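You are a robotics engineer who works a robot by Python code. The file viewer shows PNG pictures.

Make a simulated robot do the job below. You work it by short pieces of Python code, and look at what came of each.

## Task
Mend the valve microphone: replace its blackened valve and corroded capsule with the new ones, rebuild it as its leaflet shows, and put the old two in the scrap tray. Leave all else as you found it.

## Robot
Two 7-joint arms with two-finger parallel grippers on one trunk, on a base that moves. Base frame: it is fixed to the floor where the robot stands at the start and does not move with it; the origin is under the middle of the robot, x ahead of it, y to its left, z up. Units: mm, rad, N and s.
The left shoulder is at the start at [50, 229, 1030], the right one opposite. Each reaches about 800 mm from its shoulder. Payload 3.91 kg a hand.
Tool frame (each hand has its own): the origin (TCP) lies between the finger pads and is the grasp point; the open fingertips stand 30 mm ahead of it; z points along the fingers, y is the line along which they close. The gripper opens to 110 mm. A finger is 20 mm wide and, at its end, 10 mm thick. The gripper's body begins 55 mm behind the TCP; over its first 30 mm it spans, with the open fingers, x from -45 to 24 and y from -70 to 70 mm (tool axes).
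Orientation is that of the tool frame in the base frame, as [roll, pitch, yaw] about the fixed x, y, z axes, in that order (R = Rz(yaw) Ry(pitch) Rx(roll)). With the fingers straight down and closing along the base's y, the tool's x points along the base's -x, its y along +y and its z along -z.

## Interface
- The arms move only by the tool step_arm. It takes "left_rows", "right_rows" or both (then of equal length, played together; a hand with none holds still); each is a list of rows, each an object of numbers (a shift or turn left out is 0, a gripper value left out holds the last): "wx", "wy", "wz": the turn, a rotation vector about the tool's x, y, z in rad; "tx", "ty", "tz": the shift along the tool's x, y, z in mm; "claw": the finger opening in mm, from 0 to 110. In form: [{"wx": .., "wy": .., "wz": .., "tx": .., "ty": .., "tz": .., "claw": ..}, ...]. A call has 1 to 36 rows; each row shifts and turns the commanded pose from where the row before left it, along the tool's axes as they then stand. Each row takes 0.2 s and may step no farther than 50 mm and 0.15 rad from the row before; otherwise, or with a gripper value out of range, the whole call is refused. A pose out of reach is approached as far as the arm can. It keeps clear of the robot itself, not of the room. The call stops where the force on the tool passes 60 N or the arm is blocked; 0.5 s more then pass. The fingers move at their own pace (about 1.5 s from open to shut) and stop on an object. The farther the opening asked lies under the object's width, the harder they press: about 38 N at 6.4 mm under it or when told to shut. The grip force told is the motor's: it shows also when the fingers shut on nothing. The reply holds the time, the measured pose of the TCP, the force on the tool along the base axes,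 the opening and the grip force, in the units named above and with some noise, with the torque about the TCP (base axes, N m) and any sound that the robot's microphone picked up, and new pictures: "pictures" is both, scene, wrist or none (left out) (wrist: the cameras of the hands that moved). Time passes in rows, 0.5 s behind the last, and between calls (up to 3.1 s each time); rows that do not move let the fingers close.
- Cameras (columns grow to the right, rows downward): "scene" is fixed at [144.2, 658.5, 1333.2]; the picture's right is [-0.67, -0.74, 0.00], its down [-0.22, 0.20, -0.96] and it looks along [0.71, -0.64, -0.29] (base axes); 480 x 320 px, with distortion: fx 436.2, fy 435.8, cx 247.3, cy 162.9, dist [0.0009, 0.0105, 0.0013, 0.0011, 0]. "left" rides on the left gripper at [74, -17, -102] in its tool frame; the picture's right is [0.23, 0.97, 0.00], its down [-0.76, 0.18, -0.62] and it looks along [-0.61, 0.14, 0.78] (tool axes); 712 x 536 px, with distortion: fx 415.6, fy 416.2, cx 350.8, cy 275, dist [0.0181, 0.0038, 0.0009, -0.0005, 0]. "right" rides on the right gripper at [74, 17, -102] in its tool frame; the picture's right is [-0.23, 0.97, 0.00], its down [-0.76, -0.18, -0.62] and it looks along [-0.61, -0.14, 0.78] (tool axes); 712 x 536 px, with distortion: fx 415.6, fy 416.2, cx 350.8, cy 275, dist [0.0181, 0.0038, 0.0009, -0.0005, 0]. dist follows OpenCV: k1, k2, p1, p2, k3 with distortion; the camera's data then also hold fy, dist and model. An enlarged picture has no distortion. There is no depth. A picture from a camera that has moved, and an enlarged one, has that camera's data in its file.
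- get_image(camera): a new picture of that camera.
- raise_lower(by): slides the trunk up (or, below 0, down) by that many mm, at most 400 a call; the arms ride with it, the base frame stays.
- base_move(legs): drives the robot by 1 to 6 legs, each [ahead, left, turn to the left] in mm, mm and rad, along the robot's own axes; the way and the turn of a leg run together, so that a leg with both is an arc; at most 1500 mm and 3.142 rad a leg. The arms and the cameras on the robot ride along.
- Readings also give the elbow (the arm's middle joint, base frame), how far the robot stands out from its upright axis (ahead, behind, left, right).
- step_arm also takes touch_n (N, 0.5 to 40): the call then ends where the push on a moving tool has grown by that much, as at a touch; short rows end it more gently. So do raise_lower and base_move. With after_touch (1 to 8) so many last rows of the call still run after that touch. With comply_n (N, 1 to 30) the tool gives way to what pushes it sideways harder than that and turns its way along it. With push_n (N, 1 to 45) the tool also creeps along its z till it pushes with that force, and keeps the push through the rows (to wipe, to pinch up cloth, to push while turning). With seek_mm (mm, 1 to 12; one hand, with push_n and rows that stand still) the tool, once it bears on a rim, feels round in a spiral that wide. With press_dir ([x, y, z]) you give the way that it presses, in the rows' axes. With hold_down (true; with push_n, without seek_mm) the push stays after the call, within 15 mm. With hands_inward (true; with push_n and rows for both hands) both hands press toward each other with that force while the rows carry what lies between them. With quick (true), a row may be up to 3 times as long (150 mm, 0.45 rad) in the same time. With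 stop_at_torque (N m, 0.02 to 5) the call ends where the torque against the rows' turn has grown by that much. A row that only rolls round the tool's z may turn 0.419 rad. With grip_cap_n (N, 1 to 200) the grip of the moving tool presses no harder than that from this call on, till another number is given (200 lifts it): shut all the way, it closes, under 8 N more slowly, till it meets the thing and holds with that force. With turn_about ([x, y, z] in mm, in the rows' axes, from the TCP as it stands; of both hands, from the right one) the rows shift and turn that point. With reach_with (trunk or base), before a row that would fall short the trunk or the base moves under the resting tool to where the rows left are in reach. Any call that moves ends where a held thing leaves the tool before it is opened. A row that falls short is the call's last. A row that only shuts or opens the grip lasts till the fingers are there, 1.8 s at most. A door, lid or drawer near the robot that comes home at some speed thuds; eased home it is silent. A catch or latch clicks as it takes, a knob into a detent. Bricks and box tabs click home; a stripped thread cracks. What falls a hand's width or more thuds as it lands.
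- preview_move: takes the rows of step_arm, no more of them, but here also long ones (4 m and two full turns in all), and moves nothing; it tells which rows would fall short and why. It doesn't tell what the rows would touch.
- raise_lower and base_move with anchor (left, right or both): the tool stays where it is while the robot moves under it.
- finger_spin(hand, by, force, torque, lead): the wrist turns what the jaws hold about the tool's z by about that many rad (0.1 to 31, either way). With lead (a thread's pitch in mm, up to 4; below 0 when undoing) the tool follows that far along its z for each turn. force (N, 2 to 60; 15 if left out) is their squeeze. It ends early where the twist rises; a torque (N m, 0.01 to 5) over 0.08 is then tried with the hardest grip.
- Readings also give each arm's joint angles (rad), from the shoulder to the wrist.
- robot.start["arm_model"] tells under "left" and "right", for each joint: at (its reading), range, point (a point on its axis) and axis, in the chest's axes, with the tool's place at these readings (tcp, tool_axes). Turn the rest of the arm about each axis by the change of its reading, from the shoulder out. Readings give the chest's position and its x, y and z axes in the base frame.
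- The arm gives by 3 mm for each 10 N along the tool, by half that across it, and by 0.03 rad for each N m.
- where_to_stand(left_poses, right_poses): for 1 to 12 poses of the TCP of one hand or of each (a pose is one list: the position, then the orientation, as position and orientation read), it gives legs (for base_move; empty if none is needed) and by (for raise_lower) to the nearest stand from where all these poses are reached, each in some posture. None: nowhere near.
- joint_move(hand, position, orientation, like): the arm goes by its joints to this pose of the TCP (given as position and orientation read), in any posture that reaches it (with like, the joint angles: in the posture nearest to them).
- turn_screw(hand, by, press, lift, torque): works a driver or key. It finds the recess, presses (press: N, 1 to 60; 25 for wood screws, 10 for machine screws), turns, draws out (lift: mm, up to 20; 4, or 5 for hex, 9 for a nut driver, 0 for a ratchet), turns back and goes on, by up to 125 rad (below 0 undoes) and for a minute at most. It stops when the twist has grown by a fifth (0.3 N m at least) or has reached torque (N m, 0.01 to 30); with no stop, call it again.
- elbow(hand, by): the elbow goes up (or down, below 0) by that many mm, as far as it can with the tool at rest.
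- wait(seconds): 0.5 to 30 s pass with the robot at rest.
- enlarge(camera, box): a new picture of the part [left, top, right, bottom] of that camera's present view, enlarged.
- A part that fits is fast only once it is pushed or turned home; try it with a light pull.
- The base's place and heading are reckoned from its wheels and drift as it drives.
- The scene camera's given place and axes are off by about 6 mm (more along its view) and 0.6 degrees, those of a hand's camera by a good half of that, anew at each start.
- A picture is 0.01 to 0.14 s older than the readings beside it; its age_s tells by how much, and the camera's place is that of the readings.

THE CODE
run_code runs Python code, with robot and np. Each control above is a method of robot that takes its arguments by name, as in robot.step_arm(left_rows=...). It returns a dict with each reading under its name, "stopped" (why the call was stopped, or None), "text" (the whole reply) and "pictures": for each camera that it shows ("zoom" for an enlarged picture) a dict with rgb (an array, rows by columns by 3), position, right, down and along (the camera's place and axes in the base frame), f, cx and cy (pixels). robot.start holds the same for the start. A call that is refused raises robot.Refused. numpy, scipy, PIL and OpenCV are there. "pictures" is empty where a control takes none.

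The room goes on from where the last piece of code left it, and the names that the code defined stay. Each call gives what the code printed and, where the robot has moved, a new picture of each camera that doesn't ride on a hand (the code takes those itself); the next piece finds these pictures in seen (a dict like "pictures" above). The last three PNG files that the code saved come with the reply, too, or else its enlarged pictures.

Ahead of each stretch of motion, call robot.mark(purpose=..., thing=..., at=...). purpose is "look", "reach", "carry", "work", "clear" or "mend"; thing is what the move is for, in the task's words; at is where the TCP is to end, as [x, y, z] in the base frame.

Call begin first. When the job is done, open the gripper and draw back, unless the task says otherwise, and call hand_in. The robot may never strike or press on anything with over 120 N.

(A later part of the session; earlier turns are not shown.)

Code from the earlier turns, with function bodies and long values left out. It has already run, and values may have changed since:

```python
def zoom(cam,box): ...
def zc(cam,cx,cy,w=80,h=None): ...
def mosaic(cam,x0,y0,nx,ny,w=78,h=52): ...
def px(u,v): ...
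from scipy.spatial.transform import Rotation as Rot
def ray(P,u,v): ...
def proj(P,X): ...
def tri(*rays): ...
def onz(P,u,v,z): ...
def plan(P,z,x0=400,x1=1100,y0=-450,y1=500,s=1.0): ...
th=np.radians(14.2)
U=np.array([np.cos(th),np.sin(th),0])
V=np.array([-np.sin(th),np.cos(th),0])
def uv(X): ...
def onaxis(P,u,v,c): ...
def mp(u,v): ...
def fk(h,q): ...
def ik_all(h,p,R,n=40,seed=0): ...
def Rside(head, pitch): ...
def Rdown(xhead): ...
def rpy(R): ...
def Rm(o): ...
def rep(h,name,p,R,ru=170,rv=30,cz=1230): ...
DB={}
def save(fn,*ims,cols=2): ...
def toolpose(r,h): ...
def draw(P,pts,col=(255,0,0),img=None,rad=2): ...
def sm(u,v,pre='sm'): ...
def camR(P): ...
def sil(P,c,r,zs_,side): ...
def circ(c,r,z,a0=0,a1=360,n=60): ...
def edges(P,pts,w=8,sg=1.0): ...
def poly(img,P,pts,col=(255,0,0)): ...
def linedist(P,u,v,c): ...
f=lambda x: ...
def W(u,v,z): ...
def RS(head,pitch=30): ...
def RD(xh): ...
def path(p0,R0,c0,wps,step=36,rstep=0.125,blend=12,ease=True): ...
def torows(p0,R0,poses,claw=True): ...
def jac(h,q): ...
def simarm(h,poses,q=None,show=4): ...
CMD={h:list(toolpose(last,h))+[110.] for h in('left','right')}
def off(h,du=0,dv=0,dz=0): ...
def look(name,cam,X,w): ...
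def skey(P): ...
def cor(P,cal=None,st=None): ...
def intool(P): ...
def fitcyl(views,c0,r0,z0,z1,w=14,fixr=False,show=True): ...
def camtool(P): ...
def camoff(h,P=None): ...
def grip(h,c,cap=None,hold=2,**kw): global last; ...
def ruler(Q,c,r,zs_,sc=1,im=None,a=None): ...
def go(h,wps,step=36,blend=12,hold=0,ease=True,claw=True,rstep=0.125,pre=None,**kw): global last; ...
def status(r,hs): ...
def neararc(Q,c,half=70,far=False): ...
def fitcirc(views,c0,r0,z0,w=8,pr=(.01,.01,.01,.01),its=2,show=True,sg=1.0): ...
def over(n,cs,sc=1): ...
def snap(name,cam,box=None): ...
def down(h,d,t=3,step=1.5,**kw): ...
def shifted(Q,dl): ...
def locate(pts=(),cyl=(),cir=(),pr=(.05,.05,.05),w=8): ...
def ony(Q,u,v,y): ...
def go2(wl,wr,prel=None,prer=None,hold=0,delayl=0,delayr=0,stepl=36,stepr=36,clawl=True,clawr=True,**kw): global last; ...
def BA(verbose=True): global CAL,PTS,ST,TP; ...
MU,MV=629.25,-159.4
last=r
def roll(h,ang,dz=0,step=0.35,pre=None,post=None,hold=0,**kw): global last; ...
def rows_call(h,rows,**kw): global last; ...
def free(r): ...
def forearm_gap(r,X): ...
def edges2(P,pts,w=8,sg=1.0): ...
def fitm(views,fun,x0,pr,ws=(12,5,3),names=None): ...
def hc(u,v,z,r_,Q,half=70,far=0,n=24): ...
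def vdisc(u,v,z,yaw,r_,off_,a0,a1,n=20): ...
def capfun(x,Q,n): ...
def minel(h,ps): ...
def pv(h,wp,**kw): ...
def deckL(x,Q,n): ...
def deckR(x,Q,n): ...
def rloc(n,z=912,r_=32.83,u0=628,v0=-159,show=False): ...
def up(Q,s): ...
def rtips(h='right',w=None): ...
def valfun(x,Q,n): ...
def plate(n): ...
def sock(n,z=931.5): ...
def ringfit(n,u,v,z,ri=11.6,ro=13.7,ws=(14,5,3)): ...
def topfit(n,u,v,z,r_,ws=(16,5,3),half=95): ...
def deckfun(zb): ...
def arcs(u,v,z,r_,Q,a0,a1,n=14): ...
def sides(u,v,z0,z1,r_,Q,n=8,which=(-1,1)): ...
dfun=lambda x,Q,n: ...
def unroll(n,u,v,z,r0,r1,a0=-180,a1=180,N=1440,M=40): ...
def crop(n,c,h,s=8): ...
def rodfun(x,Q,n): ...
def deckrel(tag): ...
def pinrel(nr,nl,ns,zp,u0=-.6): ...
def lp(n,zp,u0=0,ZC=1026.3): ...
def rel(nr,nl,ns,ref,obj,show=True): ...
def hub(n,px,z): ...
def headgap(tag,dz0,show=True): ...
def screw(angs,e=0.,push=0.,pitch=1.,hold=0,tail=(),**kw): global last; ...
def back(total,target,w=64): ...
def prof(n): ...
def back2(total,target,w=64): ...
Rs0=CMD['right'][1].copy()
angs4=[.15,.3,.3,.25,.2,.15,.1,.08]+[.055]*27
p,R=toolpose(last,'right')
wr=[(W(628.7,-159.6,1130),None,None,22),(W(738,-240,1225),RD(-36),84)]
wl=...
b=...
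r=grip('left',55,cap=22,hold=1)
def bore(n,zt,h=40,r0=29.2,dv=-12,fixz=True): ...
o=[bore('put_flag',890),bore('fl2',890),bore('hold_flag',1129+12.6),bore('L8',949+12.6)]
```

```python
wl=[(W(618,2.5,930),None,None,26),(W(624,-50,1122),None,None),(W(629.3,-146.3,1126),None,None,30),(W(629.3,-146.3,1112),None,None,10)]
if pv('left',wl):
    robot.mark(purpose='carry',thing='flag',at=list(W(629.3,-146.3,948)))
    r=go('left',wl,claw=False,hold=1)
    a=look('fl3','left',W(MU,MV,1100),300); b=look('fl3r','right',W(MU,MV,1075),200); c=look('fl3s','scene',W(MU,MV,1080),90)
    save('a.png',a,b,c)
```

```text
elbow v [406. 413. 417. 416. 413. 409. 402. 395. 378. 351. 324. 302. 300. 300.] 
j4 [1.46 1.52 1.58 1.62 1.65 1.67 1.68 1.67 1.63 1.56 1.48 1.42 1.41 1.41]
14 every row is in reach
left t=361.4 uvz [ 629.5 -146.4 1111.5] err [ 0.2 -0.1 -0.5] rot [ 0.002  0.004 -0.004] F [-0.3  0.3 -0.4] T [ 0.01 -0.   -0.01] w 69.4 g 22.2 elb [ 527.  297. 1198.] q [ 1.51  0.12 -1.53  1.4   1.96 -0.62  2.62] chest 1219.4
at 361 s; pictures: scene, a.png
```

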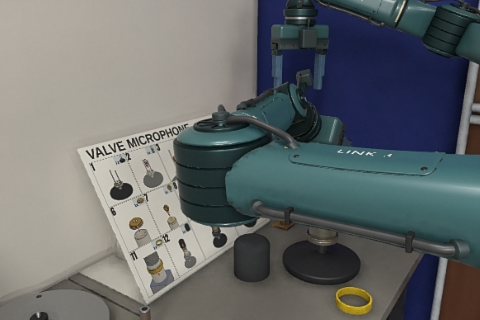

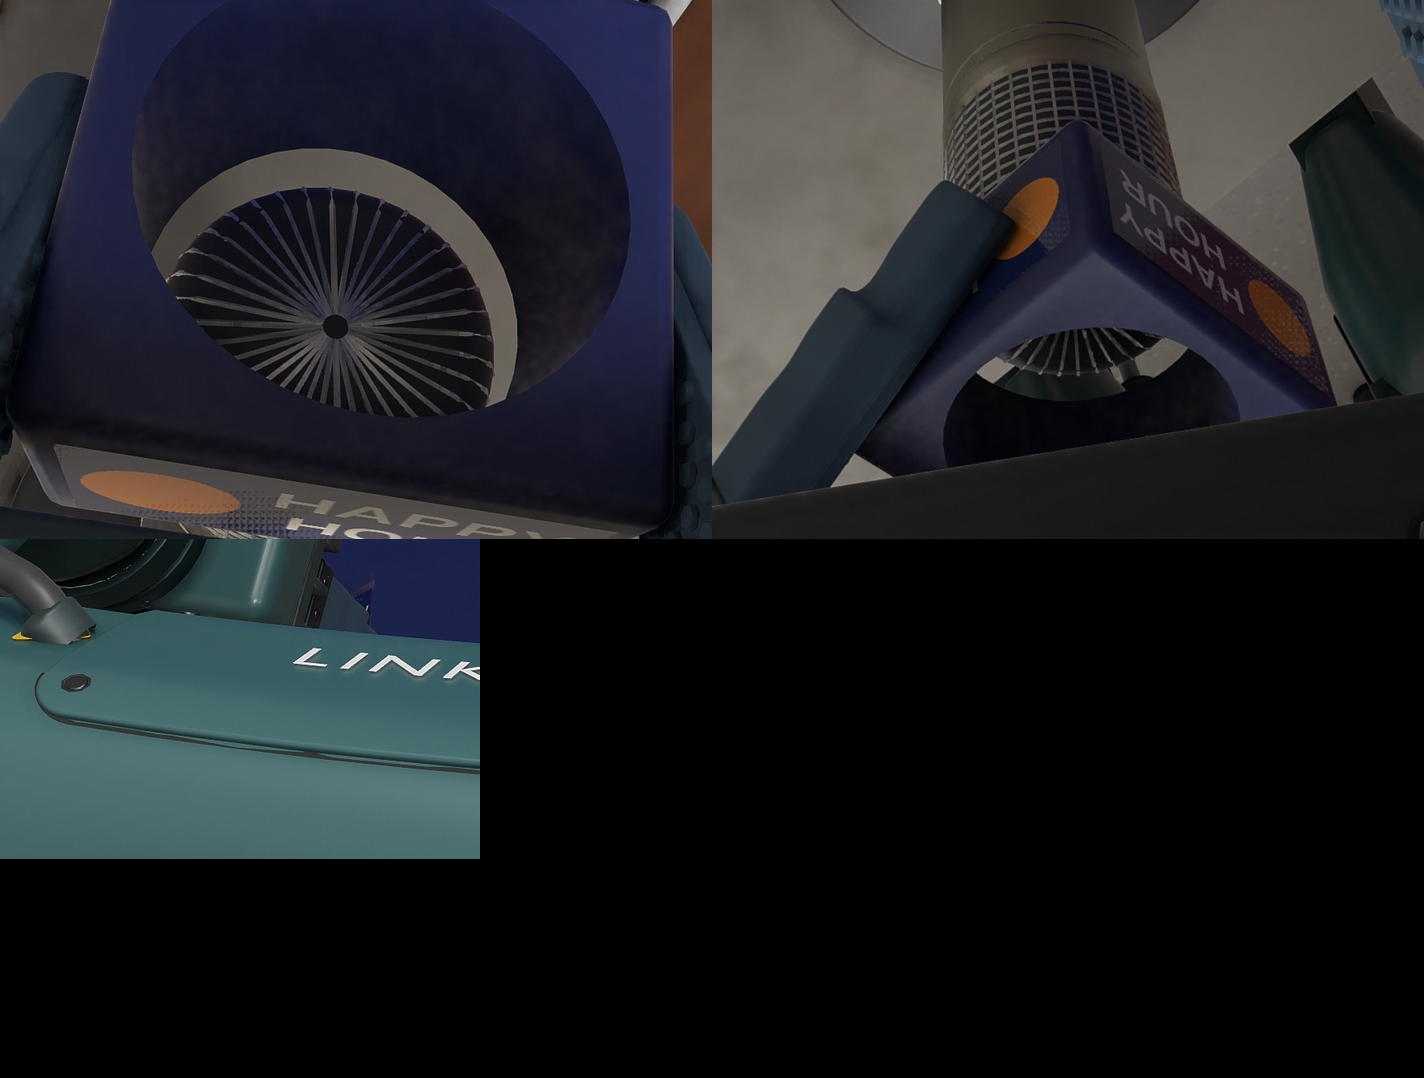

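```python
xb,im=bore('fl3',1112+13.9,dv=-12.5)
xh=hub('fl3',(336,326),1080.2)
print('bore-hub',xb[:2]-xh[:2])
x0,_=bore('hold_flag',1129+12.6); xh0=hub('hold_flag',(326,278),1080.2); print('at removal',x0[:2]-xh0[:2])
save('a.png',im)
```

```text
fit [ 629.54 -158.65   28.72 1125.9    40.02] med res 0.04
fl3 rel TCP [  0.24 -12.35] top 13.9
fit [ 628.78 -159.06    1.99] med res 0.00
fl3 hub [ 628.78 -159.06] rel TCP [ -0.52 -12.76] tool xy [-21.16   0.52  26.95]
bore-hub [0.7592 0.4053]
fit [ 629.88 -158.73   28.8  1141.6    40.3 ] med res 0.01
hold_flag rel TCP [  0.3  -11.43] top 12.6
fit [ 629.27 -159.22    1.78] med res 0.03
hold_flag hub [ 629.27 -159.22] rel TCP [ -0.3  -11.93] tool xy [-36.3    0.3   34.73]
at removal [0.6064 0.4986]
at 361 s; pictures: a.png
```

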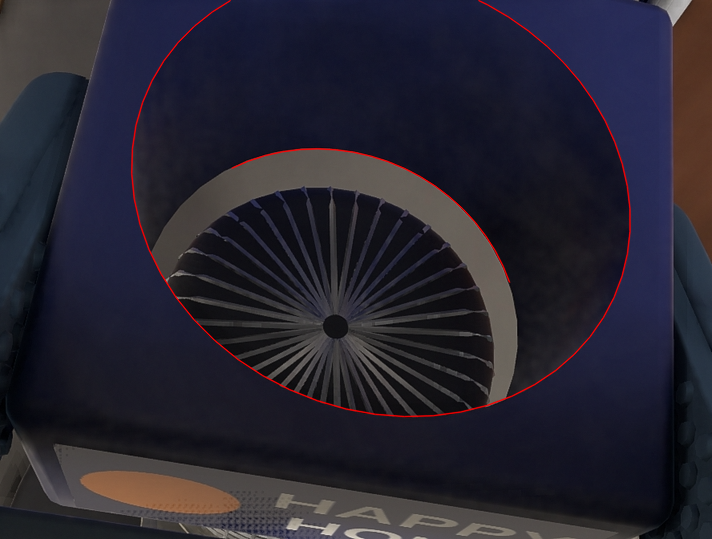

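```python
r=go('left',[(W(628.8,-146.65,1108),None,None,3),(W(628.8,-146.65,1092),None,None,5),(W(628.9,-146.65,955),None,None,14),(W(628.9,-146.65,944),None,None,1.6)],blend=.5,ease=False,claw=False,touch_n=5)
a=snap('fl4','left'); b=look('fl4r','right',W(MU,MV,960),200); c=look('fl4s','scene',W(MU,MV,960),120)
save('a.png',a,b,DB['L8'],c)
```

```text
left t=369.8 uvz [ 629.3 -146.   947.2] err [0.4 0.6 0. ] rot [ 0.003  0.004 -0.006] F [ 0.4  0.4 -0.1] T [0.03 0.01 0.  ] w 69.4 g 22.3 elb [ 503.  288. 1094.] q [ 1.17  0.07 -1.56  1.23  1.92 -0.52  2.29] chest 1217.0
  >> ["stopped in row 22 (left hand): the force on the tool changed by as much as was asked; the commanded pose now lies on the row's line, as far along as the tool got"]
at 370 s; pictures: scene, a.png
```

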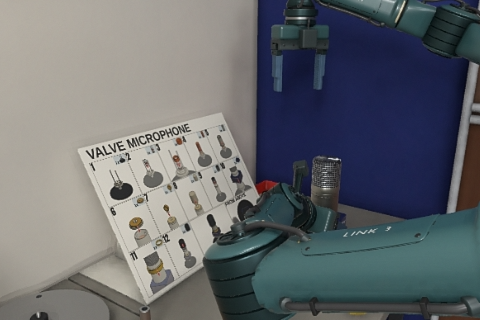

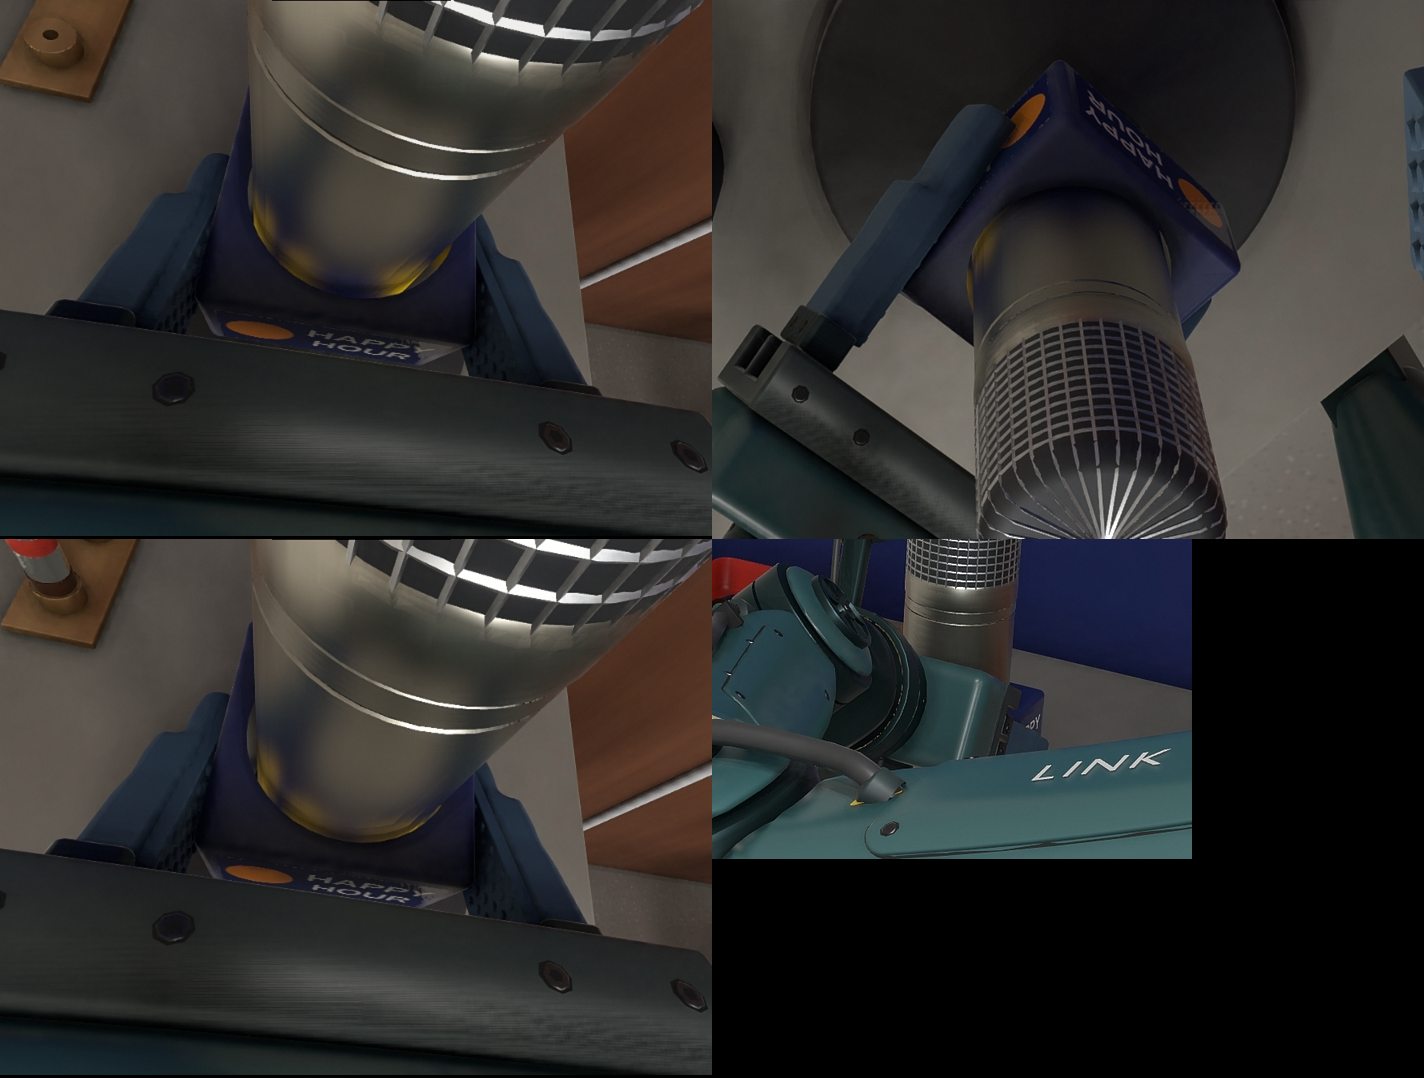

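```python
CMD['left'][0]=W(628.9,-146.65,947.5)
wl=[(W(628.9,-88,962),None,None,22),(W(548,-40,935),RS(-102),80),(W(526.4,-51.9,903),RS(-105),78,22),(W(526.4,-51.9,877),None,None,12)]
if pv('left',wl):
    robot.mark(purpose='clear',thing='flag',at=list(W(628.9,-88,962)))
    r=rows_call('left',[{'claw':84}])
    robot.mark(purpose='reach',thing='yellow ring',at=list(W(526.4,-51.9,877)))
    r=go('left',wl,hold=1)
    a=snap('rg1','left'); c=look('rg1s','scene',W(MU,MV,975),170)
    save('a.png',a,DB['put_ring'],DB['hold_ring'],c)
    for n in ('put_ring','hold_ring','L6'): print(n,uv(DB[n]['cmd'][0]))
```

```text
elbow v [293. 313. 334. 355. 374. 391. 391. 384. 380. 378. 377.] 
j4 [1.26 1.33 1.4  1.47 1.56 1.64 1.64 1.62 1.59 1.56 1.55]
11 every row is in reach
left t=370.4 uvz [ 629.3 -146.   947.2] err [ 0.4  0.6 -0.3] rot [ 0.003  0.004 -0.005] F [-0.4  0.4 -0.1] T [-0.03  0.01 -0.04] w 83.6 g 0.0 elb [ 503.  288. 1094.] q [ 1.17  0.07 -1.56  1.23  1.92 -0.52  2.29] chest 1217.1
left t=372.9 uvz [527.4 -50.  878.4] err [1.  1.9 1.4] rot [-0.005  0.002  0.003] F [-0.5  0.   0.9] T [ 0.    0.05 -0.01] w 78.7 g 0.0 elb [ 453.  379. 1045.] q [ 0.94  0.37 -1.55  1.55  1.96 -0.64  1.95] chest 1218.2
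put_ring [526.3999 -51.5793 874.8   ]
hold_ring [ 629.579  -142.7992 1125.6   ]
L6 [ 629.579  -142.7992  987.6   ]
at 373 s; pictures: scene, a.png
```

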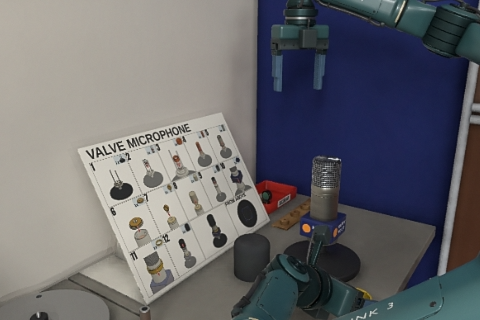

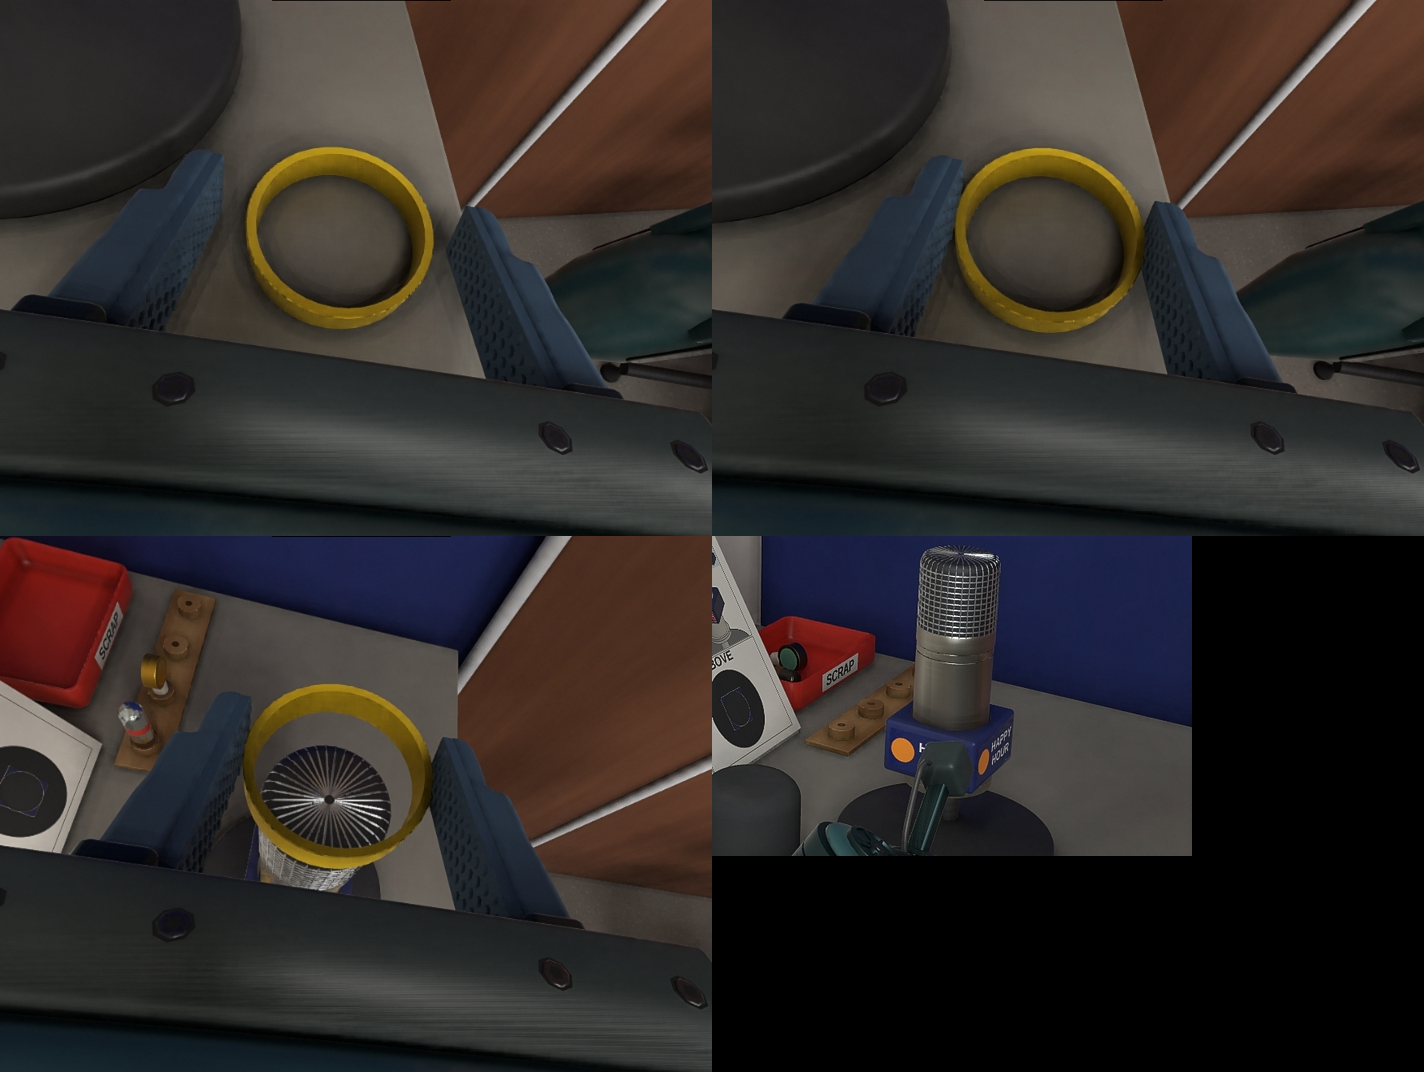

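```python
r=grip('left',50,cap=20,hold=1)
a=snap('rg2','left')
def ringin(n,zt,fixr=None):
    p0,R0=DB[n]['cmd']; c=uv(p0+R0@[-0,0,19]); p=uv(p0)
    x,im=fitm([n],lambda x,Q,n:[hc(x[0],x[1],x[2],x[3],Q,100,1,40),hc(x[0],x[1],x[2]-x[5],x[4],Q,70,1,30),hc(x[0],x[1],x[2],x[4],Q,60,0,30)],[c[0],c[1],zt,31.4 if fixr is None else fixr[0],28.7 if fixr is None else fixr[1],14 if fixr is None else fixr[2]],[.01,.01,3 if fixr is None else .01]+[.02 if fixr is None else 5]*3,ws=(8,4,2) if DB[n]['f']<500 else (16,5,2))
    t=R0.T@(W(*x[:3])-p0); print(n,'top centre in RS(-90) terms',uv(RS(-90)@t).round(2)); return x,im[0]
x0,i0=ringin('hold_ring',1125.6-12); x1,i1=ringin('rg2',877-12,fixr=x0[3:])
save('a.png',i0,i1)
```

```text
left t=374.3 uvz [526.4 -50.1 877.7] err [0.  1.8 0.7] rot [ 0.001  0.005 -0.003] F [ 0.2 -0.4 -0.2] T [ 0.01 -0.    0.  ] w 62.0 g 18.0 elb [ 460.  374. 1046.] q [ 0.94  0.37 -1.55  1.54  1.96 -0.65  1.95] chest 1218.2
fit [ 630.16 -158.2  1113.6    31.2    28.27   12.6 ] med res 0.01
hold_ring top centre in RS(-90) terms [  0.59 -15.4  -12.  ]
fit [522.59 -67.98 864.97  31.21  28.21  12.61] med res 0.01
rg2 top centre in RS(-90) terms [  0.48 -16.52 -12.03]
at 374 s; pictures: scene, a.png
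```

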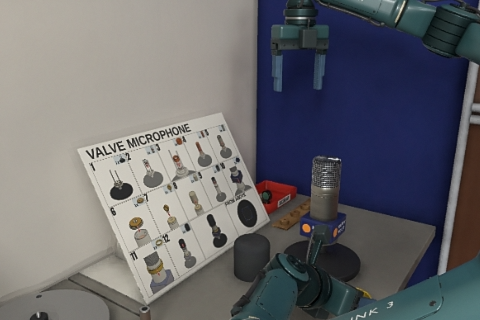

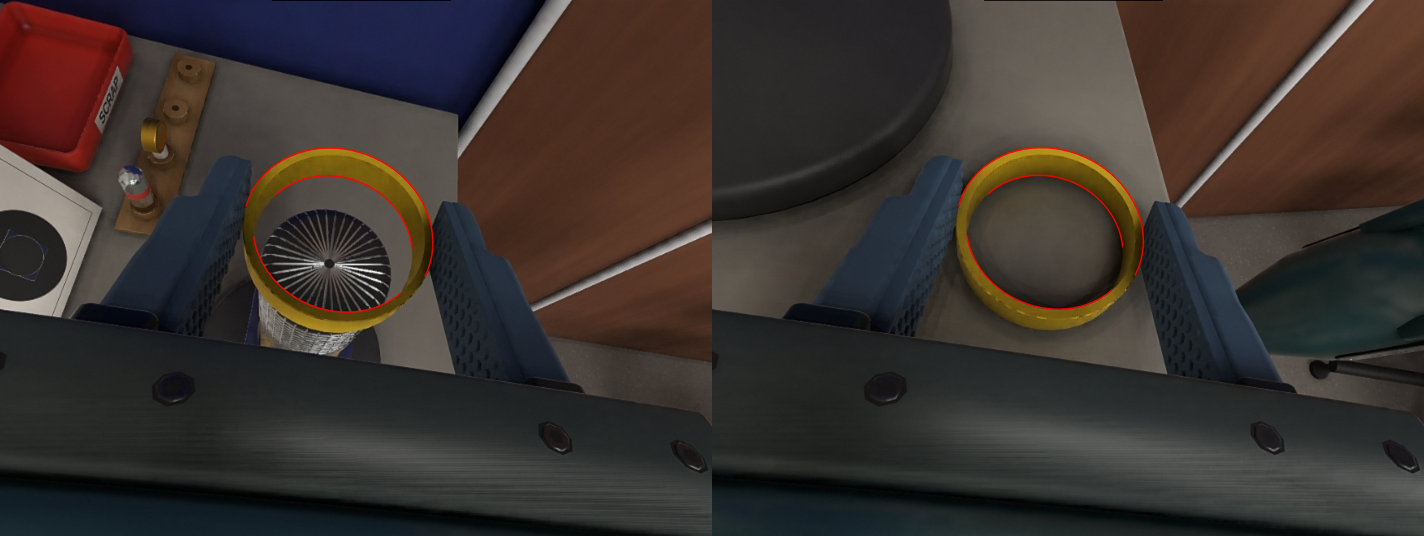

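```python
wl=[(W(526.4,-50,925),None,None,26),(W(572,-66,1120),RS(-94),None),(W(628.7,-142.4,1126),RS(-90),None,30),(W(628.7,-142.4,1111),None,None,10)]
if pv('left',wl):
    robot.mark(purpose='carry',thing='yellow ring',at=list(W(628.7,-142.4,988)))
    r=go('left',wl,claw=False,hold=1)
    a=look('rg3','left',W(MU,MV,1090),270); b=look('rg3r','right',W(MU,MV,1085),160)
    x1,i1=ringin('rg3',1111-12); xh=hub('rg3',proj(cor(a),W(628.9,-159.1,1080.2))[0],1080.2)
    print('ring-hub',x1[:2]-xh[:2])
    save('a.png',i1,b)
```

```text
elbow v [378. 384. 389. 392. 393. 393. 391. 389. 374. 349. 323. 305. 304. 304.] 
j4 [1.57 1.63 1.69 1.74 1.77 1.8  1.81 1.8  1.74 1.63 1.52 1.43 1.43 1.43]
14 every row is in reach
left t=377.4 uvz [ 629.7 -141.7 1111.2] err [1.  0.7 0.2] rot [0.    0.003 0.   ] F [0.5 0.1 0.4] T [-0.01  0.01  0.01] w 62.0 g 18.1 elb [ 527.  303. 1199.] q [ 1.49  0.13 -1.51  1.42  1.92 -0.63  2.64] chest 1217.4
fit [ 629.13 -158.69 1099.     31.33   28.15   12.41] med res 0.03
rg3 top centre in RS(-90) terms [  0.43 -16.29 -12.  ]
fit [ 629.08 -159.54    1.99] med res 0.01
rg3 hub [ 629.08 -159.54] rel TCP [  0.38 -17.14] tool xy [-18.11  -0.38  30.24]
ring-hub [0.052  0.8503]
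at 377 s; pictures: scene, a.png
```

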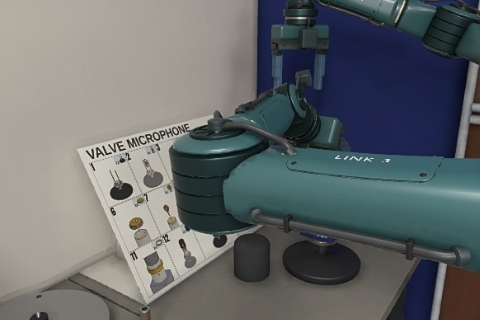

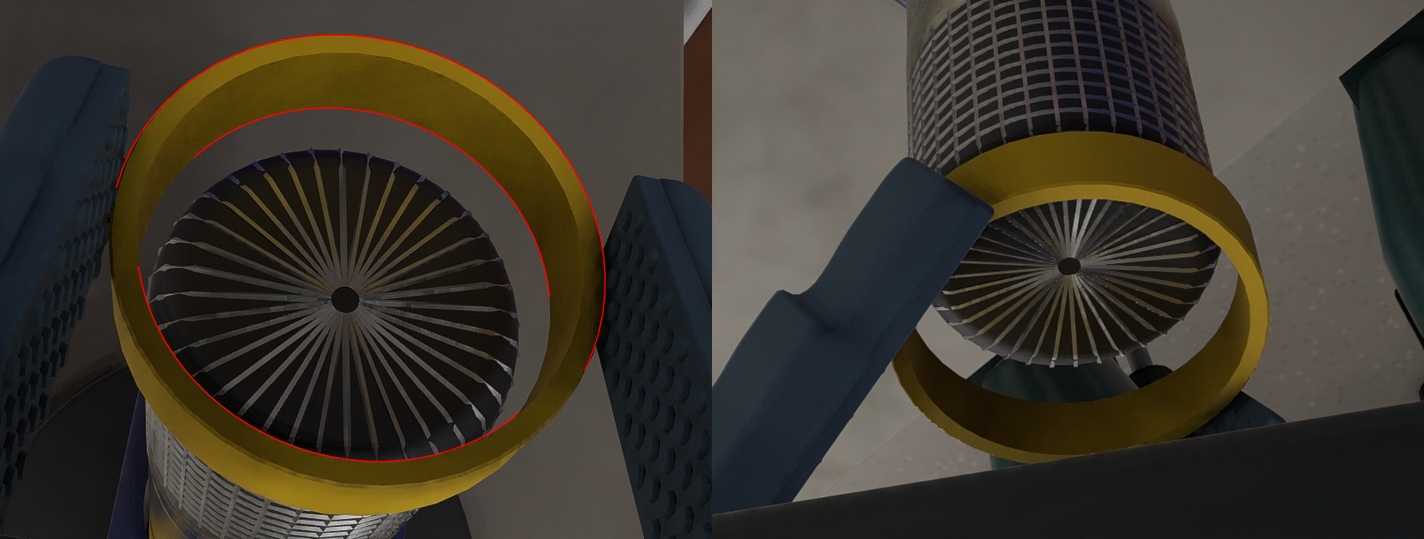

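```python
hr=hub('rg3r',(1069-712,266),1080.2); HO={'rg3':xh[:2],'rg3r':hr[:2]}
def tilt(P,c,a,b):
    P=np.array(P); d=P-c; du=d@U; dv=d@V; dz=d[:,2]
    return c+np.outer(du-a*dz,U)+np.outer(dv-b*dz,V)+np.outer(dz+a*du+b*dv,[0,0,1.])
def ringj(x,Q,n):
    du,dv,z,a,b,ro,ri,h=x; u,v=HO[n][0]+du,HO[n][1]+dv; c=W(u,v,z)
    if n.endswith('r'): L=[arcs(u,v,z,ri,Q,-70,20,24),arcs(u,v,z-h,ro,Q,-50,30,20),arcs(u,v,z-h,ri,Q,140,235,20),arcs(u,v,z,ro,Q,115,160,10),arcs(u,v,z,ro,Q,-130,-85,10)]
    else: L=[hc(u,v,z,ro,Q,100,1,40),hc(u,v,z-h,ri,Q,70,1,30),hc(u,v,z,ri,Q,60,0,30),hc(u,v,z-h,ro,Q,50,0,20),hc(u,v,z,ri,Q,70,1,30)]
    return [tilt(l,c,a,b) for l in L]
x,ims=fitm(['rg3','rg3r'],ringj,[0,.8,1099,0,0,31.3,28.2,12.5],[.01,.01,.01,.1,.1,.05,.05,.05],ws=(10,5,2)); print(x)
save('a.png',*ims)
```

```text
fit [ 626.51 -157.65    1.95] med res 0.01
rg3r hub [ 626.51 -157.65] rel TCP [-111.49   82.35] tool xy [-138.6    -1.09  144.8 ]
fit [  -0.25   -0.02 1097.73    0.01    0.     31.66   28.67   12.94] med res 0.04
[  -0.2495   -0.0165 1097.7276    0.0068    0.0048   31.6649   28.6681   12.9393]
at 377 s; pictures: a.png
```

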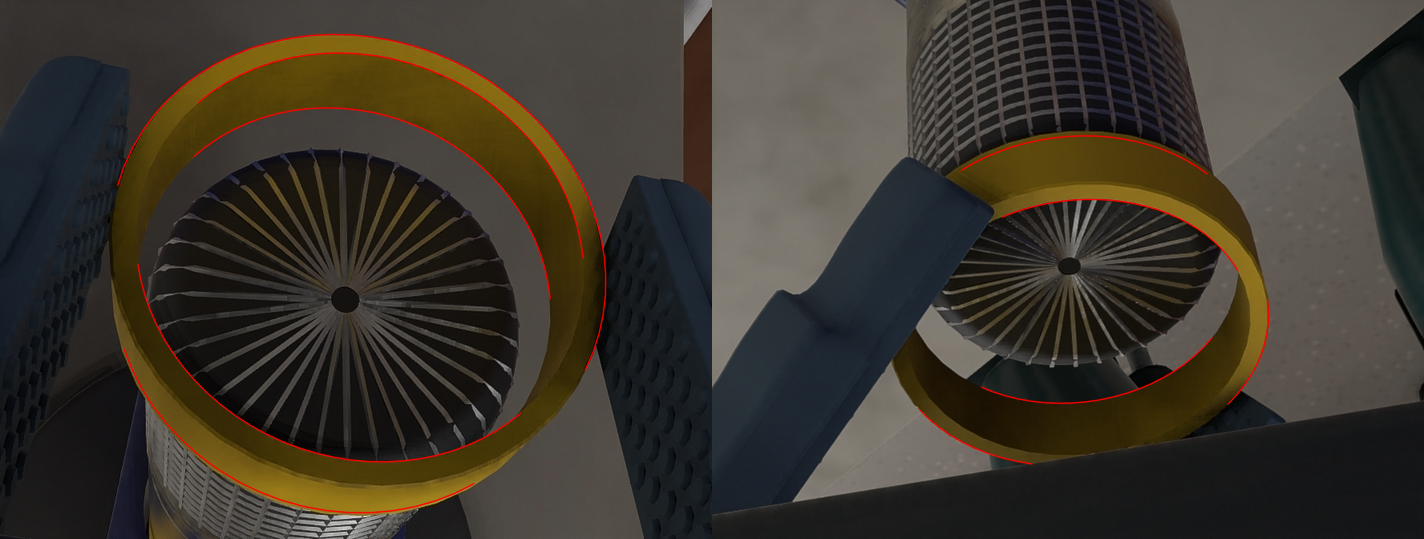

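```python
r=go('left',[(W(628.85,-142.4,1094),None,None,5),(W(628.95,-142.4,994),None,None,14),(W(628.95,-142.4,983),None,None,1.6)],blend=.5,ease=False,claw=False,touch_n=4)
a=snap('rg4','left'); b=look('rg4r','right',W(MU,MV,975),170)
save('a.png',a,b,DB['L6'],DB['hold_foam'])
for n in ('L3','L4','hold_foam','L5'): print(n,[k for k in DB[n] if k!='rgb'])
```

```text
left t=383.9 uvz [ 628.4 -142.1  988.9] err [-0.5  0.3  0. ] rot [ 0.     0.004 -0.   ] F [ 0.1 -0.3  0.5] T [-0.05  0.    0.02] w 62.0 g 18.3 elb [ 510.  296. 1117.] q [ 1.25  0.11 -1.56  1.33  1.88 -0.53  2.42] chest 1217.7
  >> ["stopped in row 18 (left hand): the force on the tool changed by as much as was asked; the commanded pose now lies on the row's line, as far along as the tool got"]
L3 ['position', 'right', 'down', 'along', 'f', 'cx', 'cy', 'fy', 'dist', 'model', 'age_s', 'cam']
L4 ['position', 'right', 'down', 'along', 'f', 'cx', 'cy', 'fy', 'dist', 'model', 'age_s', 'cam']
hold_foam ['position', 'right', 'down', 'along', 'f', 'cx', 'cy', 'fy', 'dist', 'model', 'age_s', 'cam']
L5 ['position', 'right', 'down', 'along', 'f', 'cx', 'cy', 'fy', 'dist', 'model', 'age_s', 'cam']
at 384 s; pictures: scene, a.png
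```

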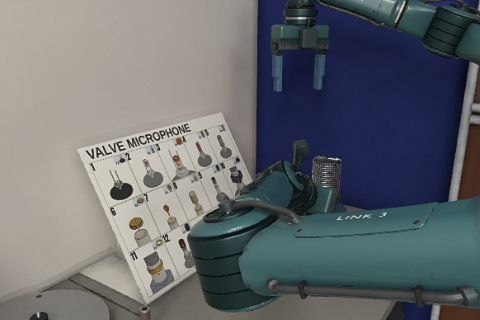

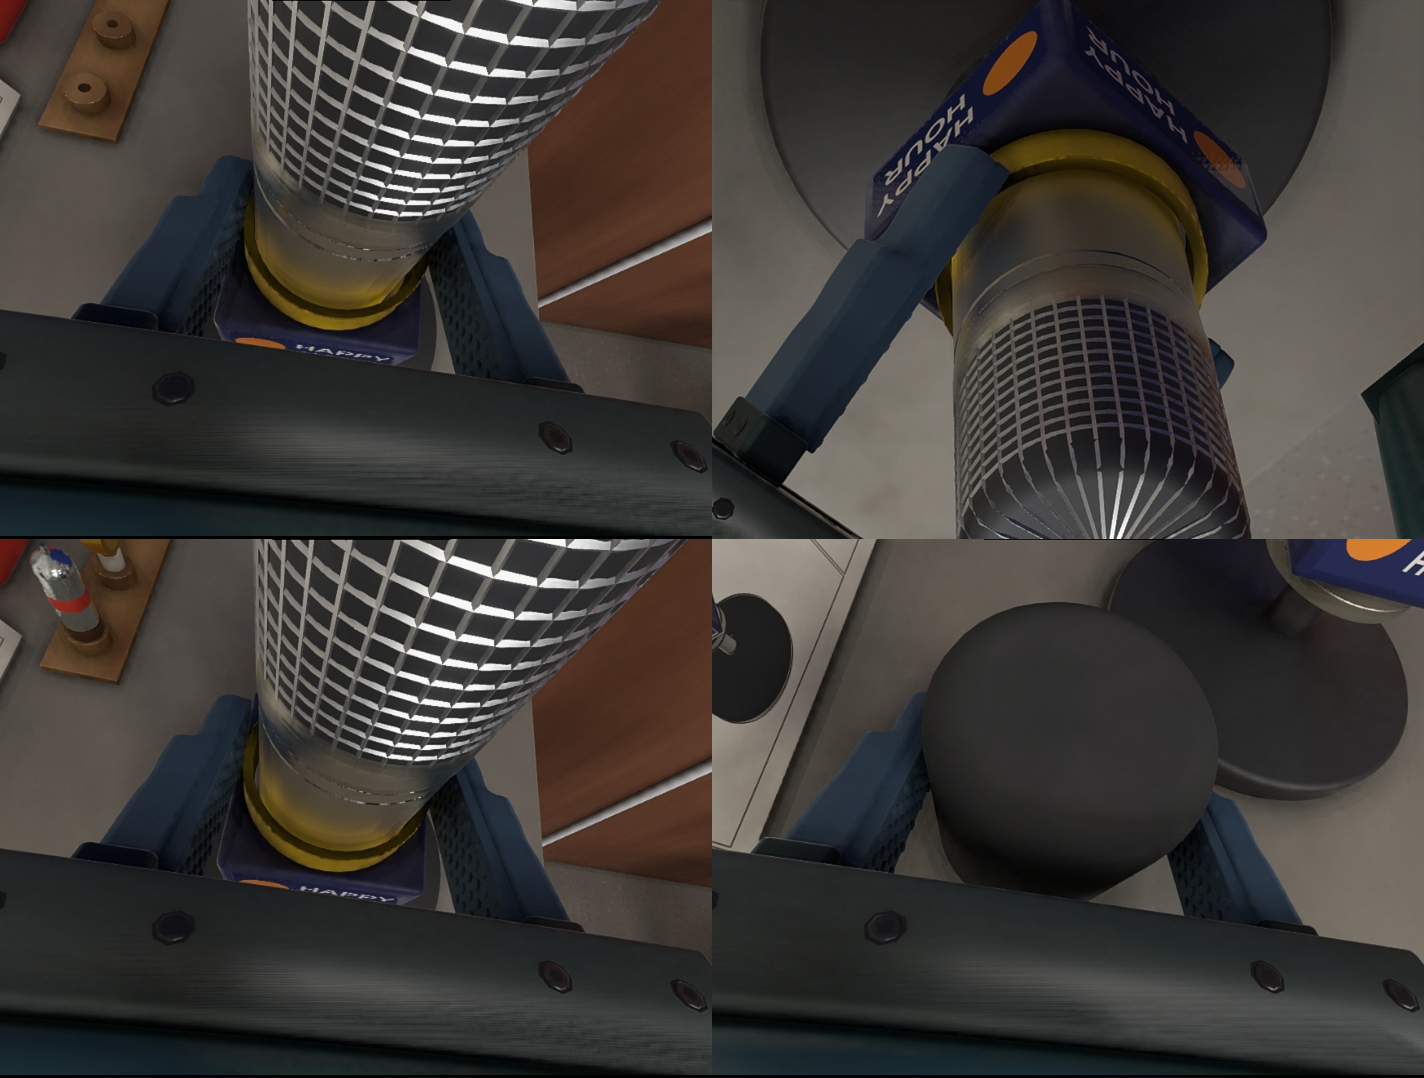

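```python
CMD['left'][0]=W(628.95,-142.4,988)
wl=[(W(629,-84,1004),None,None,22),(W(716,-28,985),None,92),(W(728,-40,940),None,92,26),(W(728,-42.5,890.5),None,90,16)]
if pv('left',wl):
    robot.mark(purpose='clear',thing='yellow ring',at=list(W(629,-84,1004)))
    r=rows_call('left',[{'claw':78}])
    robot.mark(purpose='reach',thing='foam',at=list(W(728,-42.5,890.5)))
    r=go('left',wl,hold=1)
    a=snap('fo1','left'); c=look('fo1s','scene',W(MU,MV,1000),150)
    save('a.png',a,DB['hold_foam'],c,DB['Sgr'])
```

```text
elbow v [302. 320. 339. 353. 354. 350. 341. 325. 309. 300. 293. 284. 281.] 
j4 [1.34 1.4  1.46 1.47 1.37 1.25 1.12 1.01 0.91 0.86 0.81 0.75 0.73]
13 every row is in reach
left t=384.5 uvz [ 628.3 -142.1  988.7] err [-0.6  0.3  0.7] rot [ 0.     0.004 -0.   ] F [ 0.3  0.  -0.4] T [0.   0.01 0.01] w 78.2 g 0.1 elb [ 510.  296. 1117.] q [ 1.25  0.11 -1.56  1.33  1.88 -0.53  2.42] chest 1217.7
left t=387.5 uvz [728.  -43.4 890.1] err [-0.  -0.9 -0.4] rot [-0.002 -0.     0.   ] F [ 0.  -0.3  0.8] T [ 0.02  0.   -0.02] w 89.6 g 0.0 elb [ 490.  284. 1062.] q [ 1.04  0.06 -1.28  0.73  2.12 -0.89  1.69] chest 1218.2
at 388 s; pictures: scene, a.png
```

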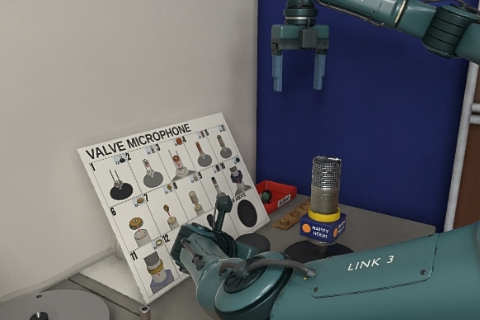

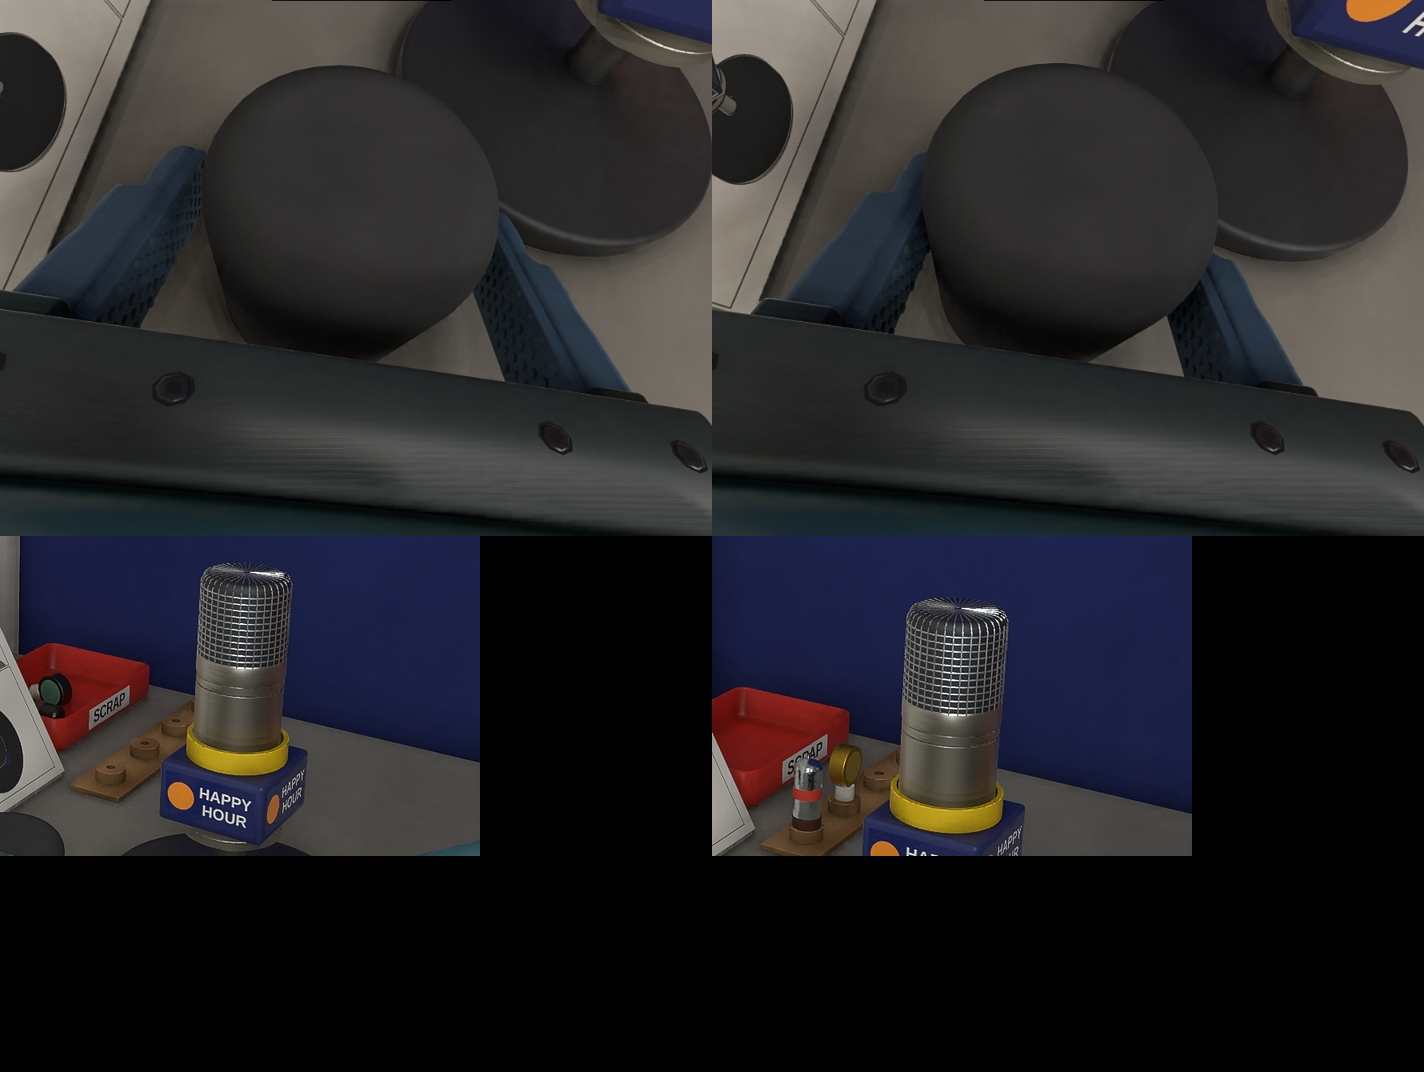

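```python
r=grip('left',60,cap=20,hold=1)
a=snap('fo2','left')
wl=[(W(728,-42.5,940),None,None,26),(W(692,-72,1134),None,None),(W(629.2,-151.1,1141),None,None,30),(W(629.2,-151.1,1126),None,None,10)]
if pv('left',wl) and abs(last['left_gripper_width']-71.4)<1.5:
    robot.mark(purpose='carry',thing='foam',at=list(W(629.2,-151.1,1060)))
    r=go('left',wl,claw=False,hold=1)
    a2=snap('fo3','left'); b=look('fo3r','right',W(MU,MV,1075),200); c=look('fo3s','scene',W(MU,MV,1080),90)
    save('a.png',a,a2,b,c)
```

```text
left t=388.9 uvz [728.  -43.5 890.1] err [-0.  -1.  -0.4] rot [-0.002 -0.     0.   ] F [ 0.3  0.  -0.5] T [-0.   -0.01  0.  ] w 71.3 g 18.5 elb [ 490.  284. 1062.] q [ 1.04  0.06 -1.28  0.73  2.12 -0.89  1.69] chest 1218.2
elbow v [287. 299. 310. 321. 328. 332. 334. 334. 327. 316. 304. 294. 293. 294.] 
j4 [0.76 0.85 0.95 1.05 1.14 1.2  1.25 1.28 1.32 1.36 1.39 1.4  1.4  1.4 ]
14 every row is in reach
left t=392.0 uvz [ 628.8 -151.7 1126.2] err [-0.4 -0.6  0.2] rot [-0.002  0.     0.001] F [-0.5 -0.3 -0.8] T [0.02 0.01 0.  ] w 71.3 g 18.4 elb [ 525.  296. 1206.] q [ 1.53  0.11 -1.5   1.4   1.94 -0.64  2.66] chest 1216.5
at 392 s; pictures: scene, a.png
```

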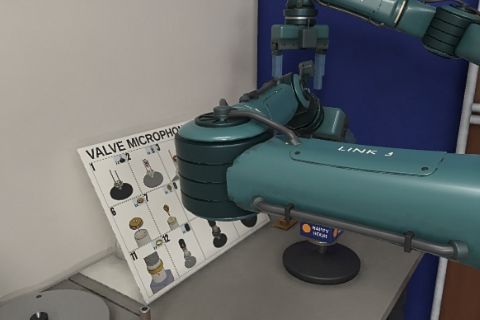

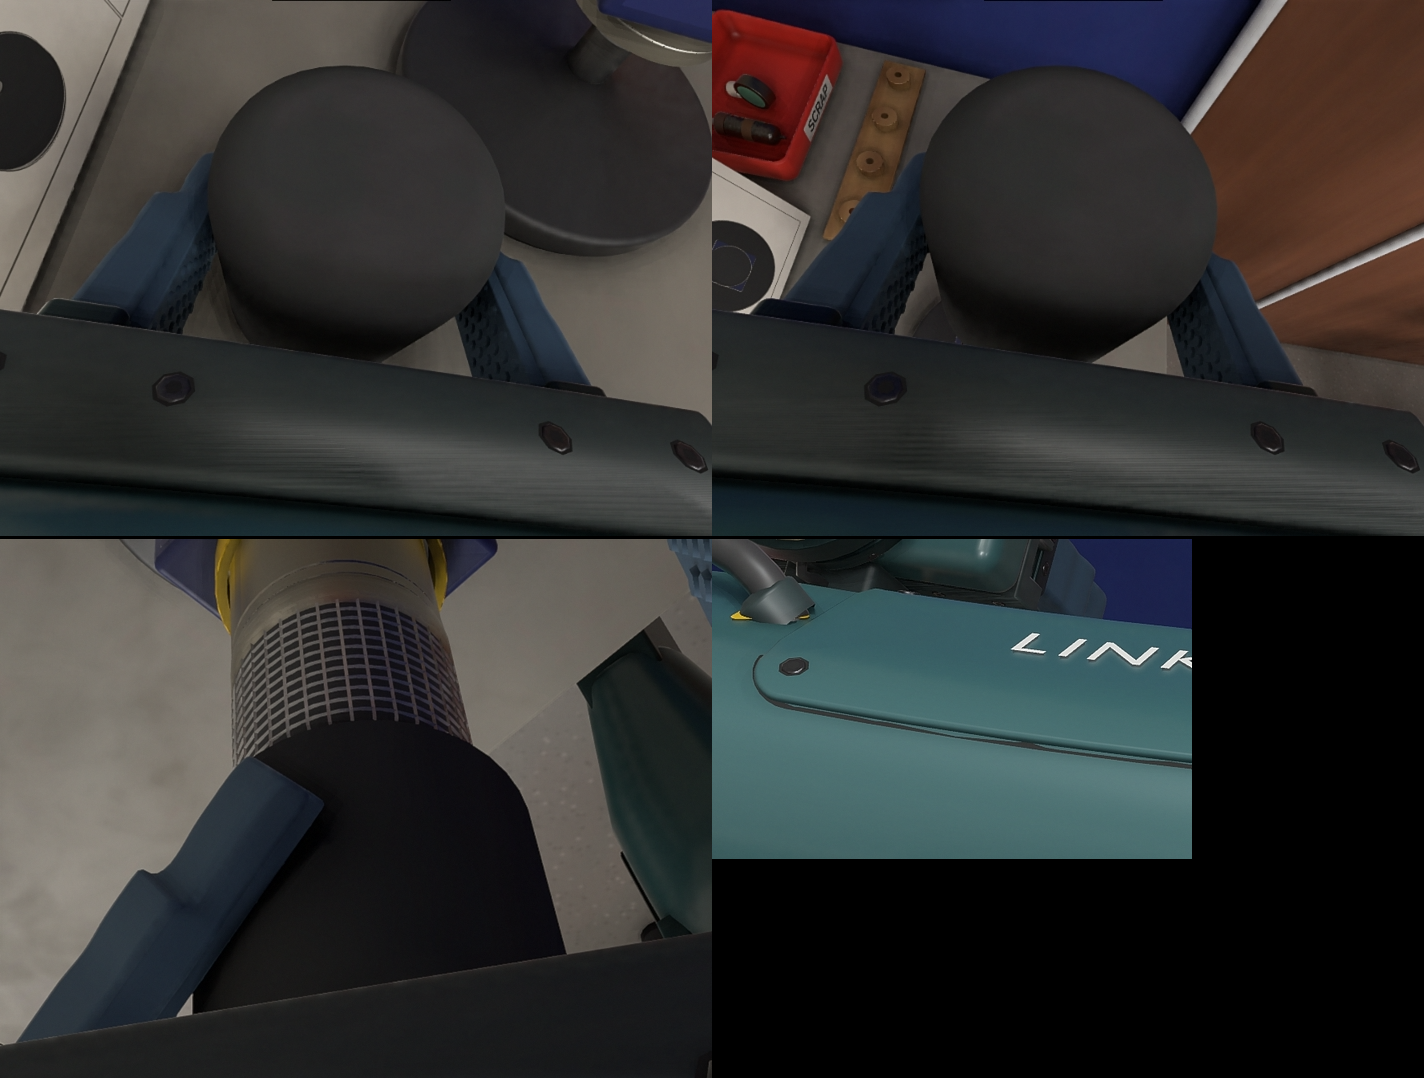

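```python
x,im=fitm(['fo3r'],lambda x,Q,n:[arcs(x[0],x[1],x[2],x[3],Q,-88,5,30)]+sides(x[0],x[1],x[2]+3,x[2]+28,x[3],Q,10,which=(-1,))+sides(x[0],x[1],x[2]+36,x[2]+39,x[3],Q,4,which=(1,)),[626.6,-157.4,1085.3,36],[.01,.01,.5,.1],ws=(12,5,2))
print('foam - hub',x[:2]-hr[:2])
a=look('fo3z','left',W(MU,MV,1140),420)
def ft(n,zt):
    p=uv(DB[n]['cmd'][0]); x,im=fitm([n],lambda x,Q,n:[hc(x[0],x[1],zt,x[2],Q,100,1,40)],[p[0],p[1]-8,35],[.01,.01,.01],ws=(12,5,2)); print(n,x[:2]-p[:2],x[2]); return im[0]
DB['hf']=dict(DB['fo3'],rgb=DB['hold_foam']['rgb'])
i2=ft('fo3',1126+24); i3=ft('hf',1126+24)
save('a.png',im[0],i2,i3)
```

```text
fit [ 625.   -157.52 1085.3    35.38] med res 0.09
foam - hub [-1.5073  0.1335]
fit [ 628.43 -162.4    36.12] med res 0.12
fo3 [ -0.7701 -11.3016] 36.116736060650595
fit [ 628.25 -163.18   36.21] med res 0.10
hf [ -0.9479 -12.0828] 36.209896796103685
at 392 s; pictures: a.png
```

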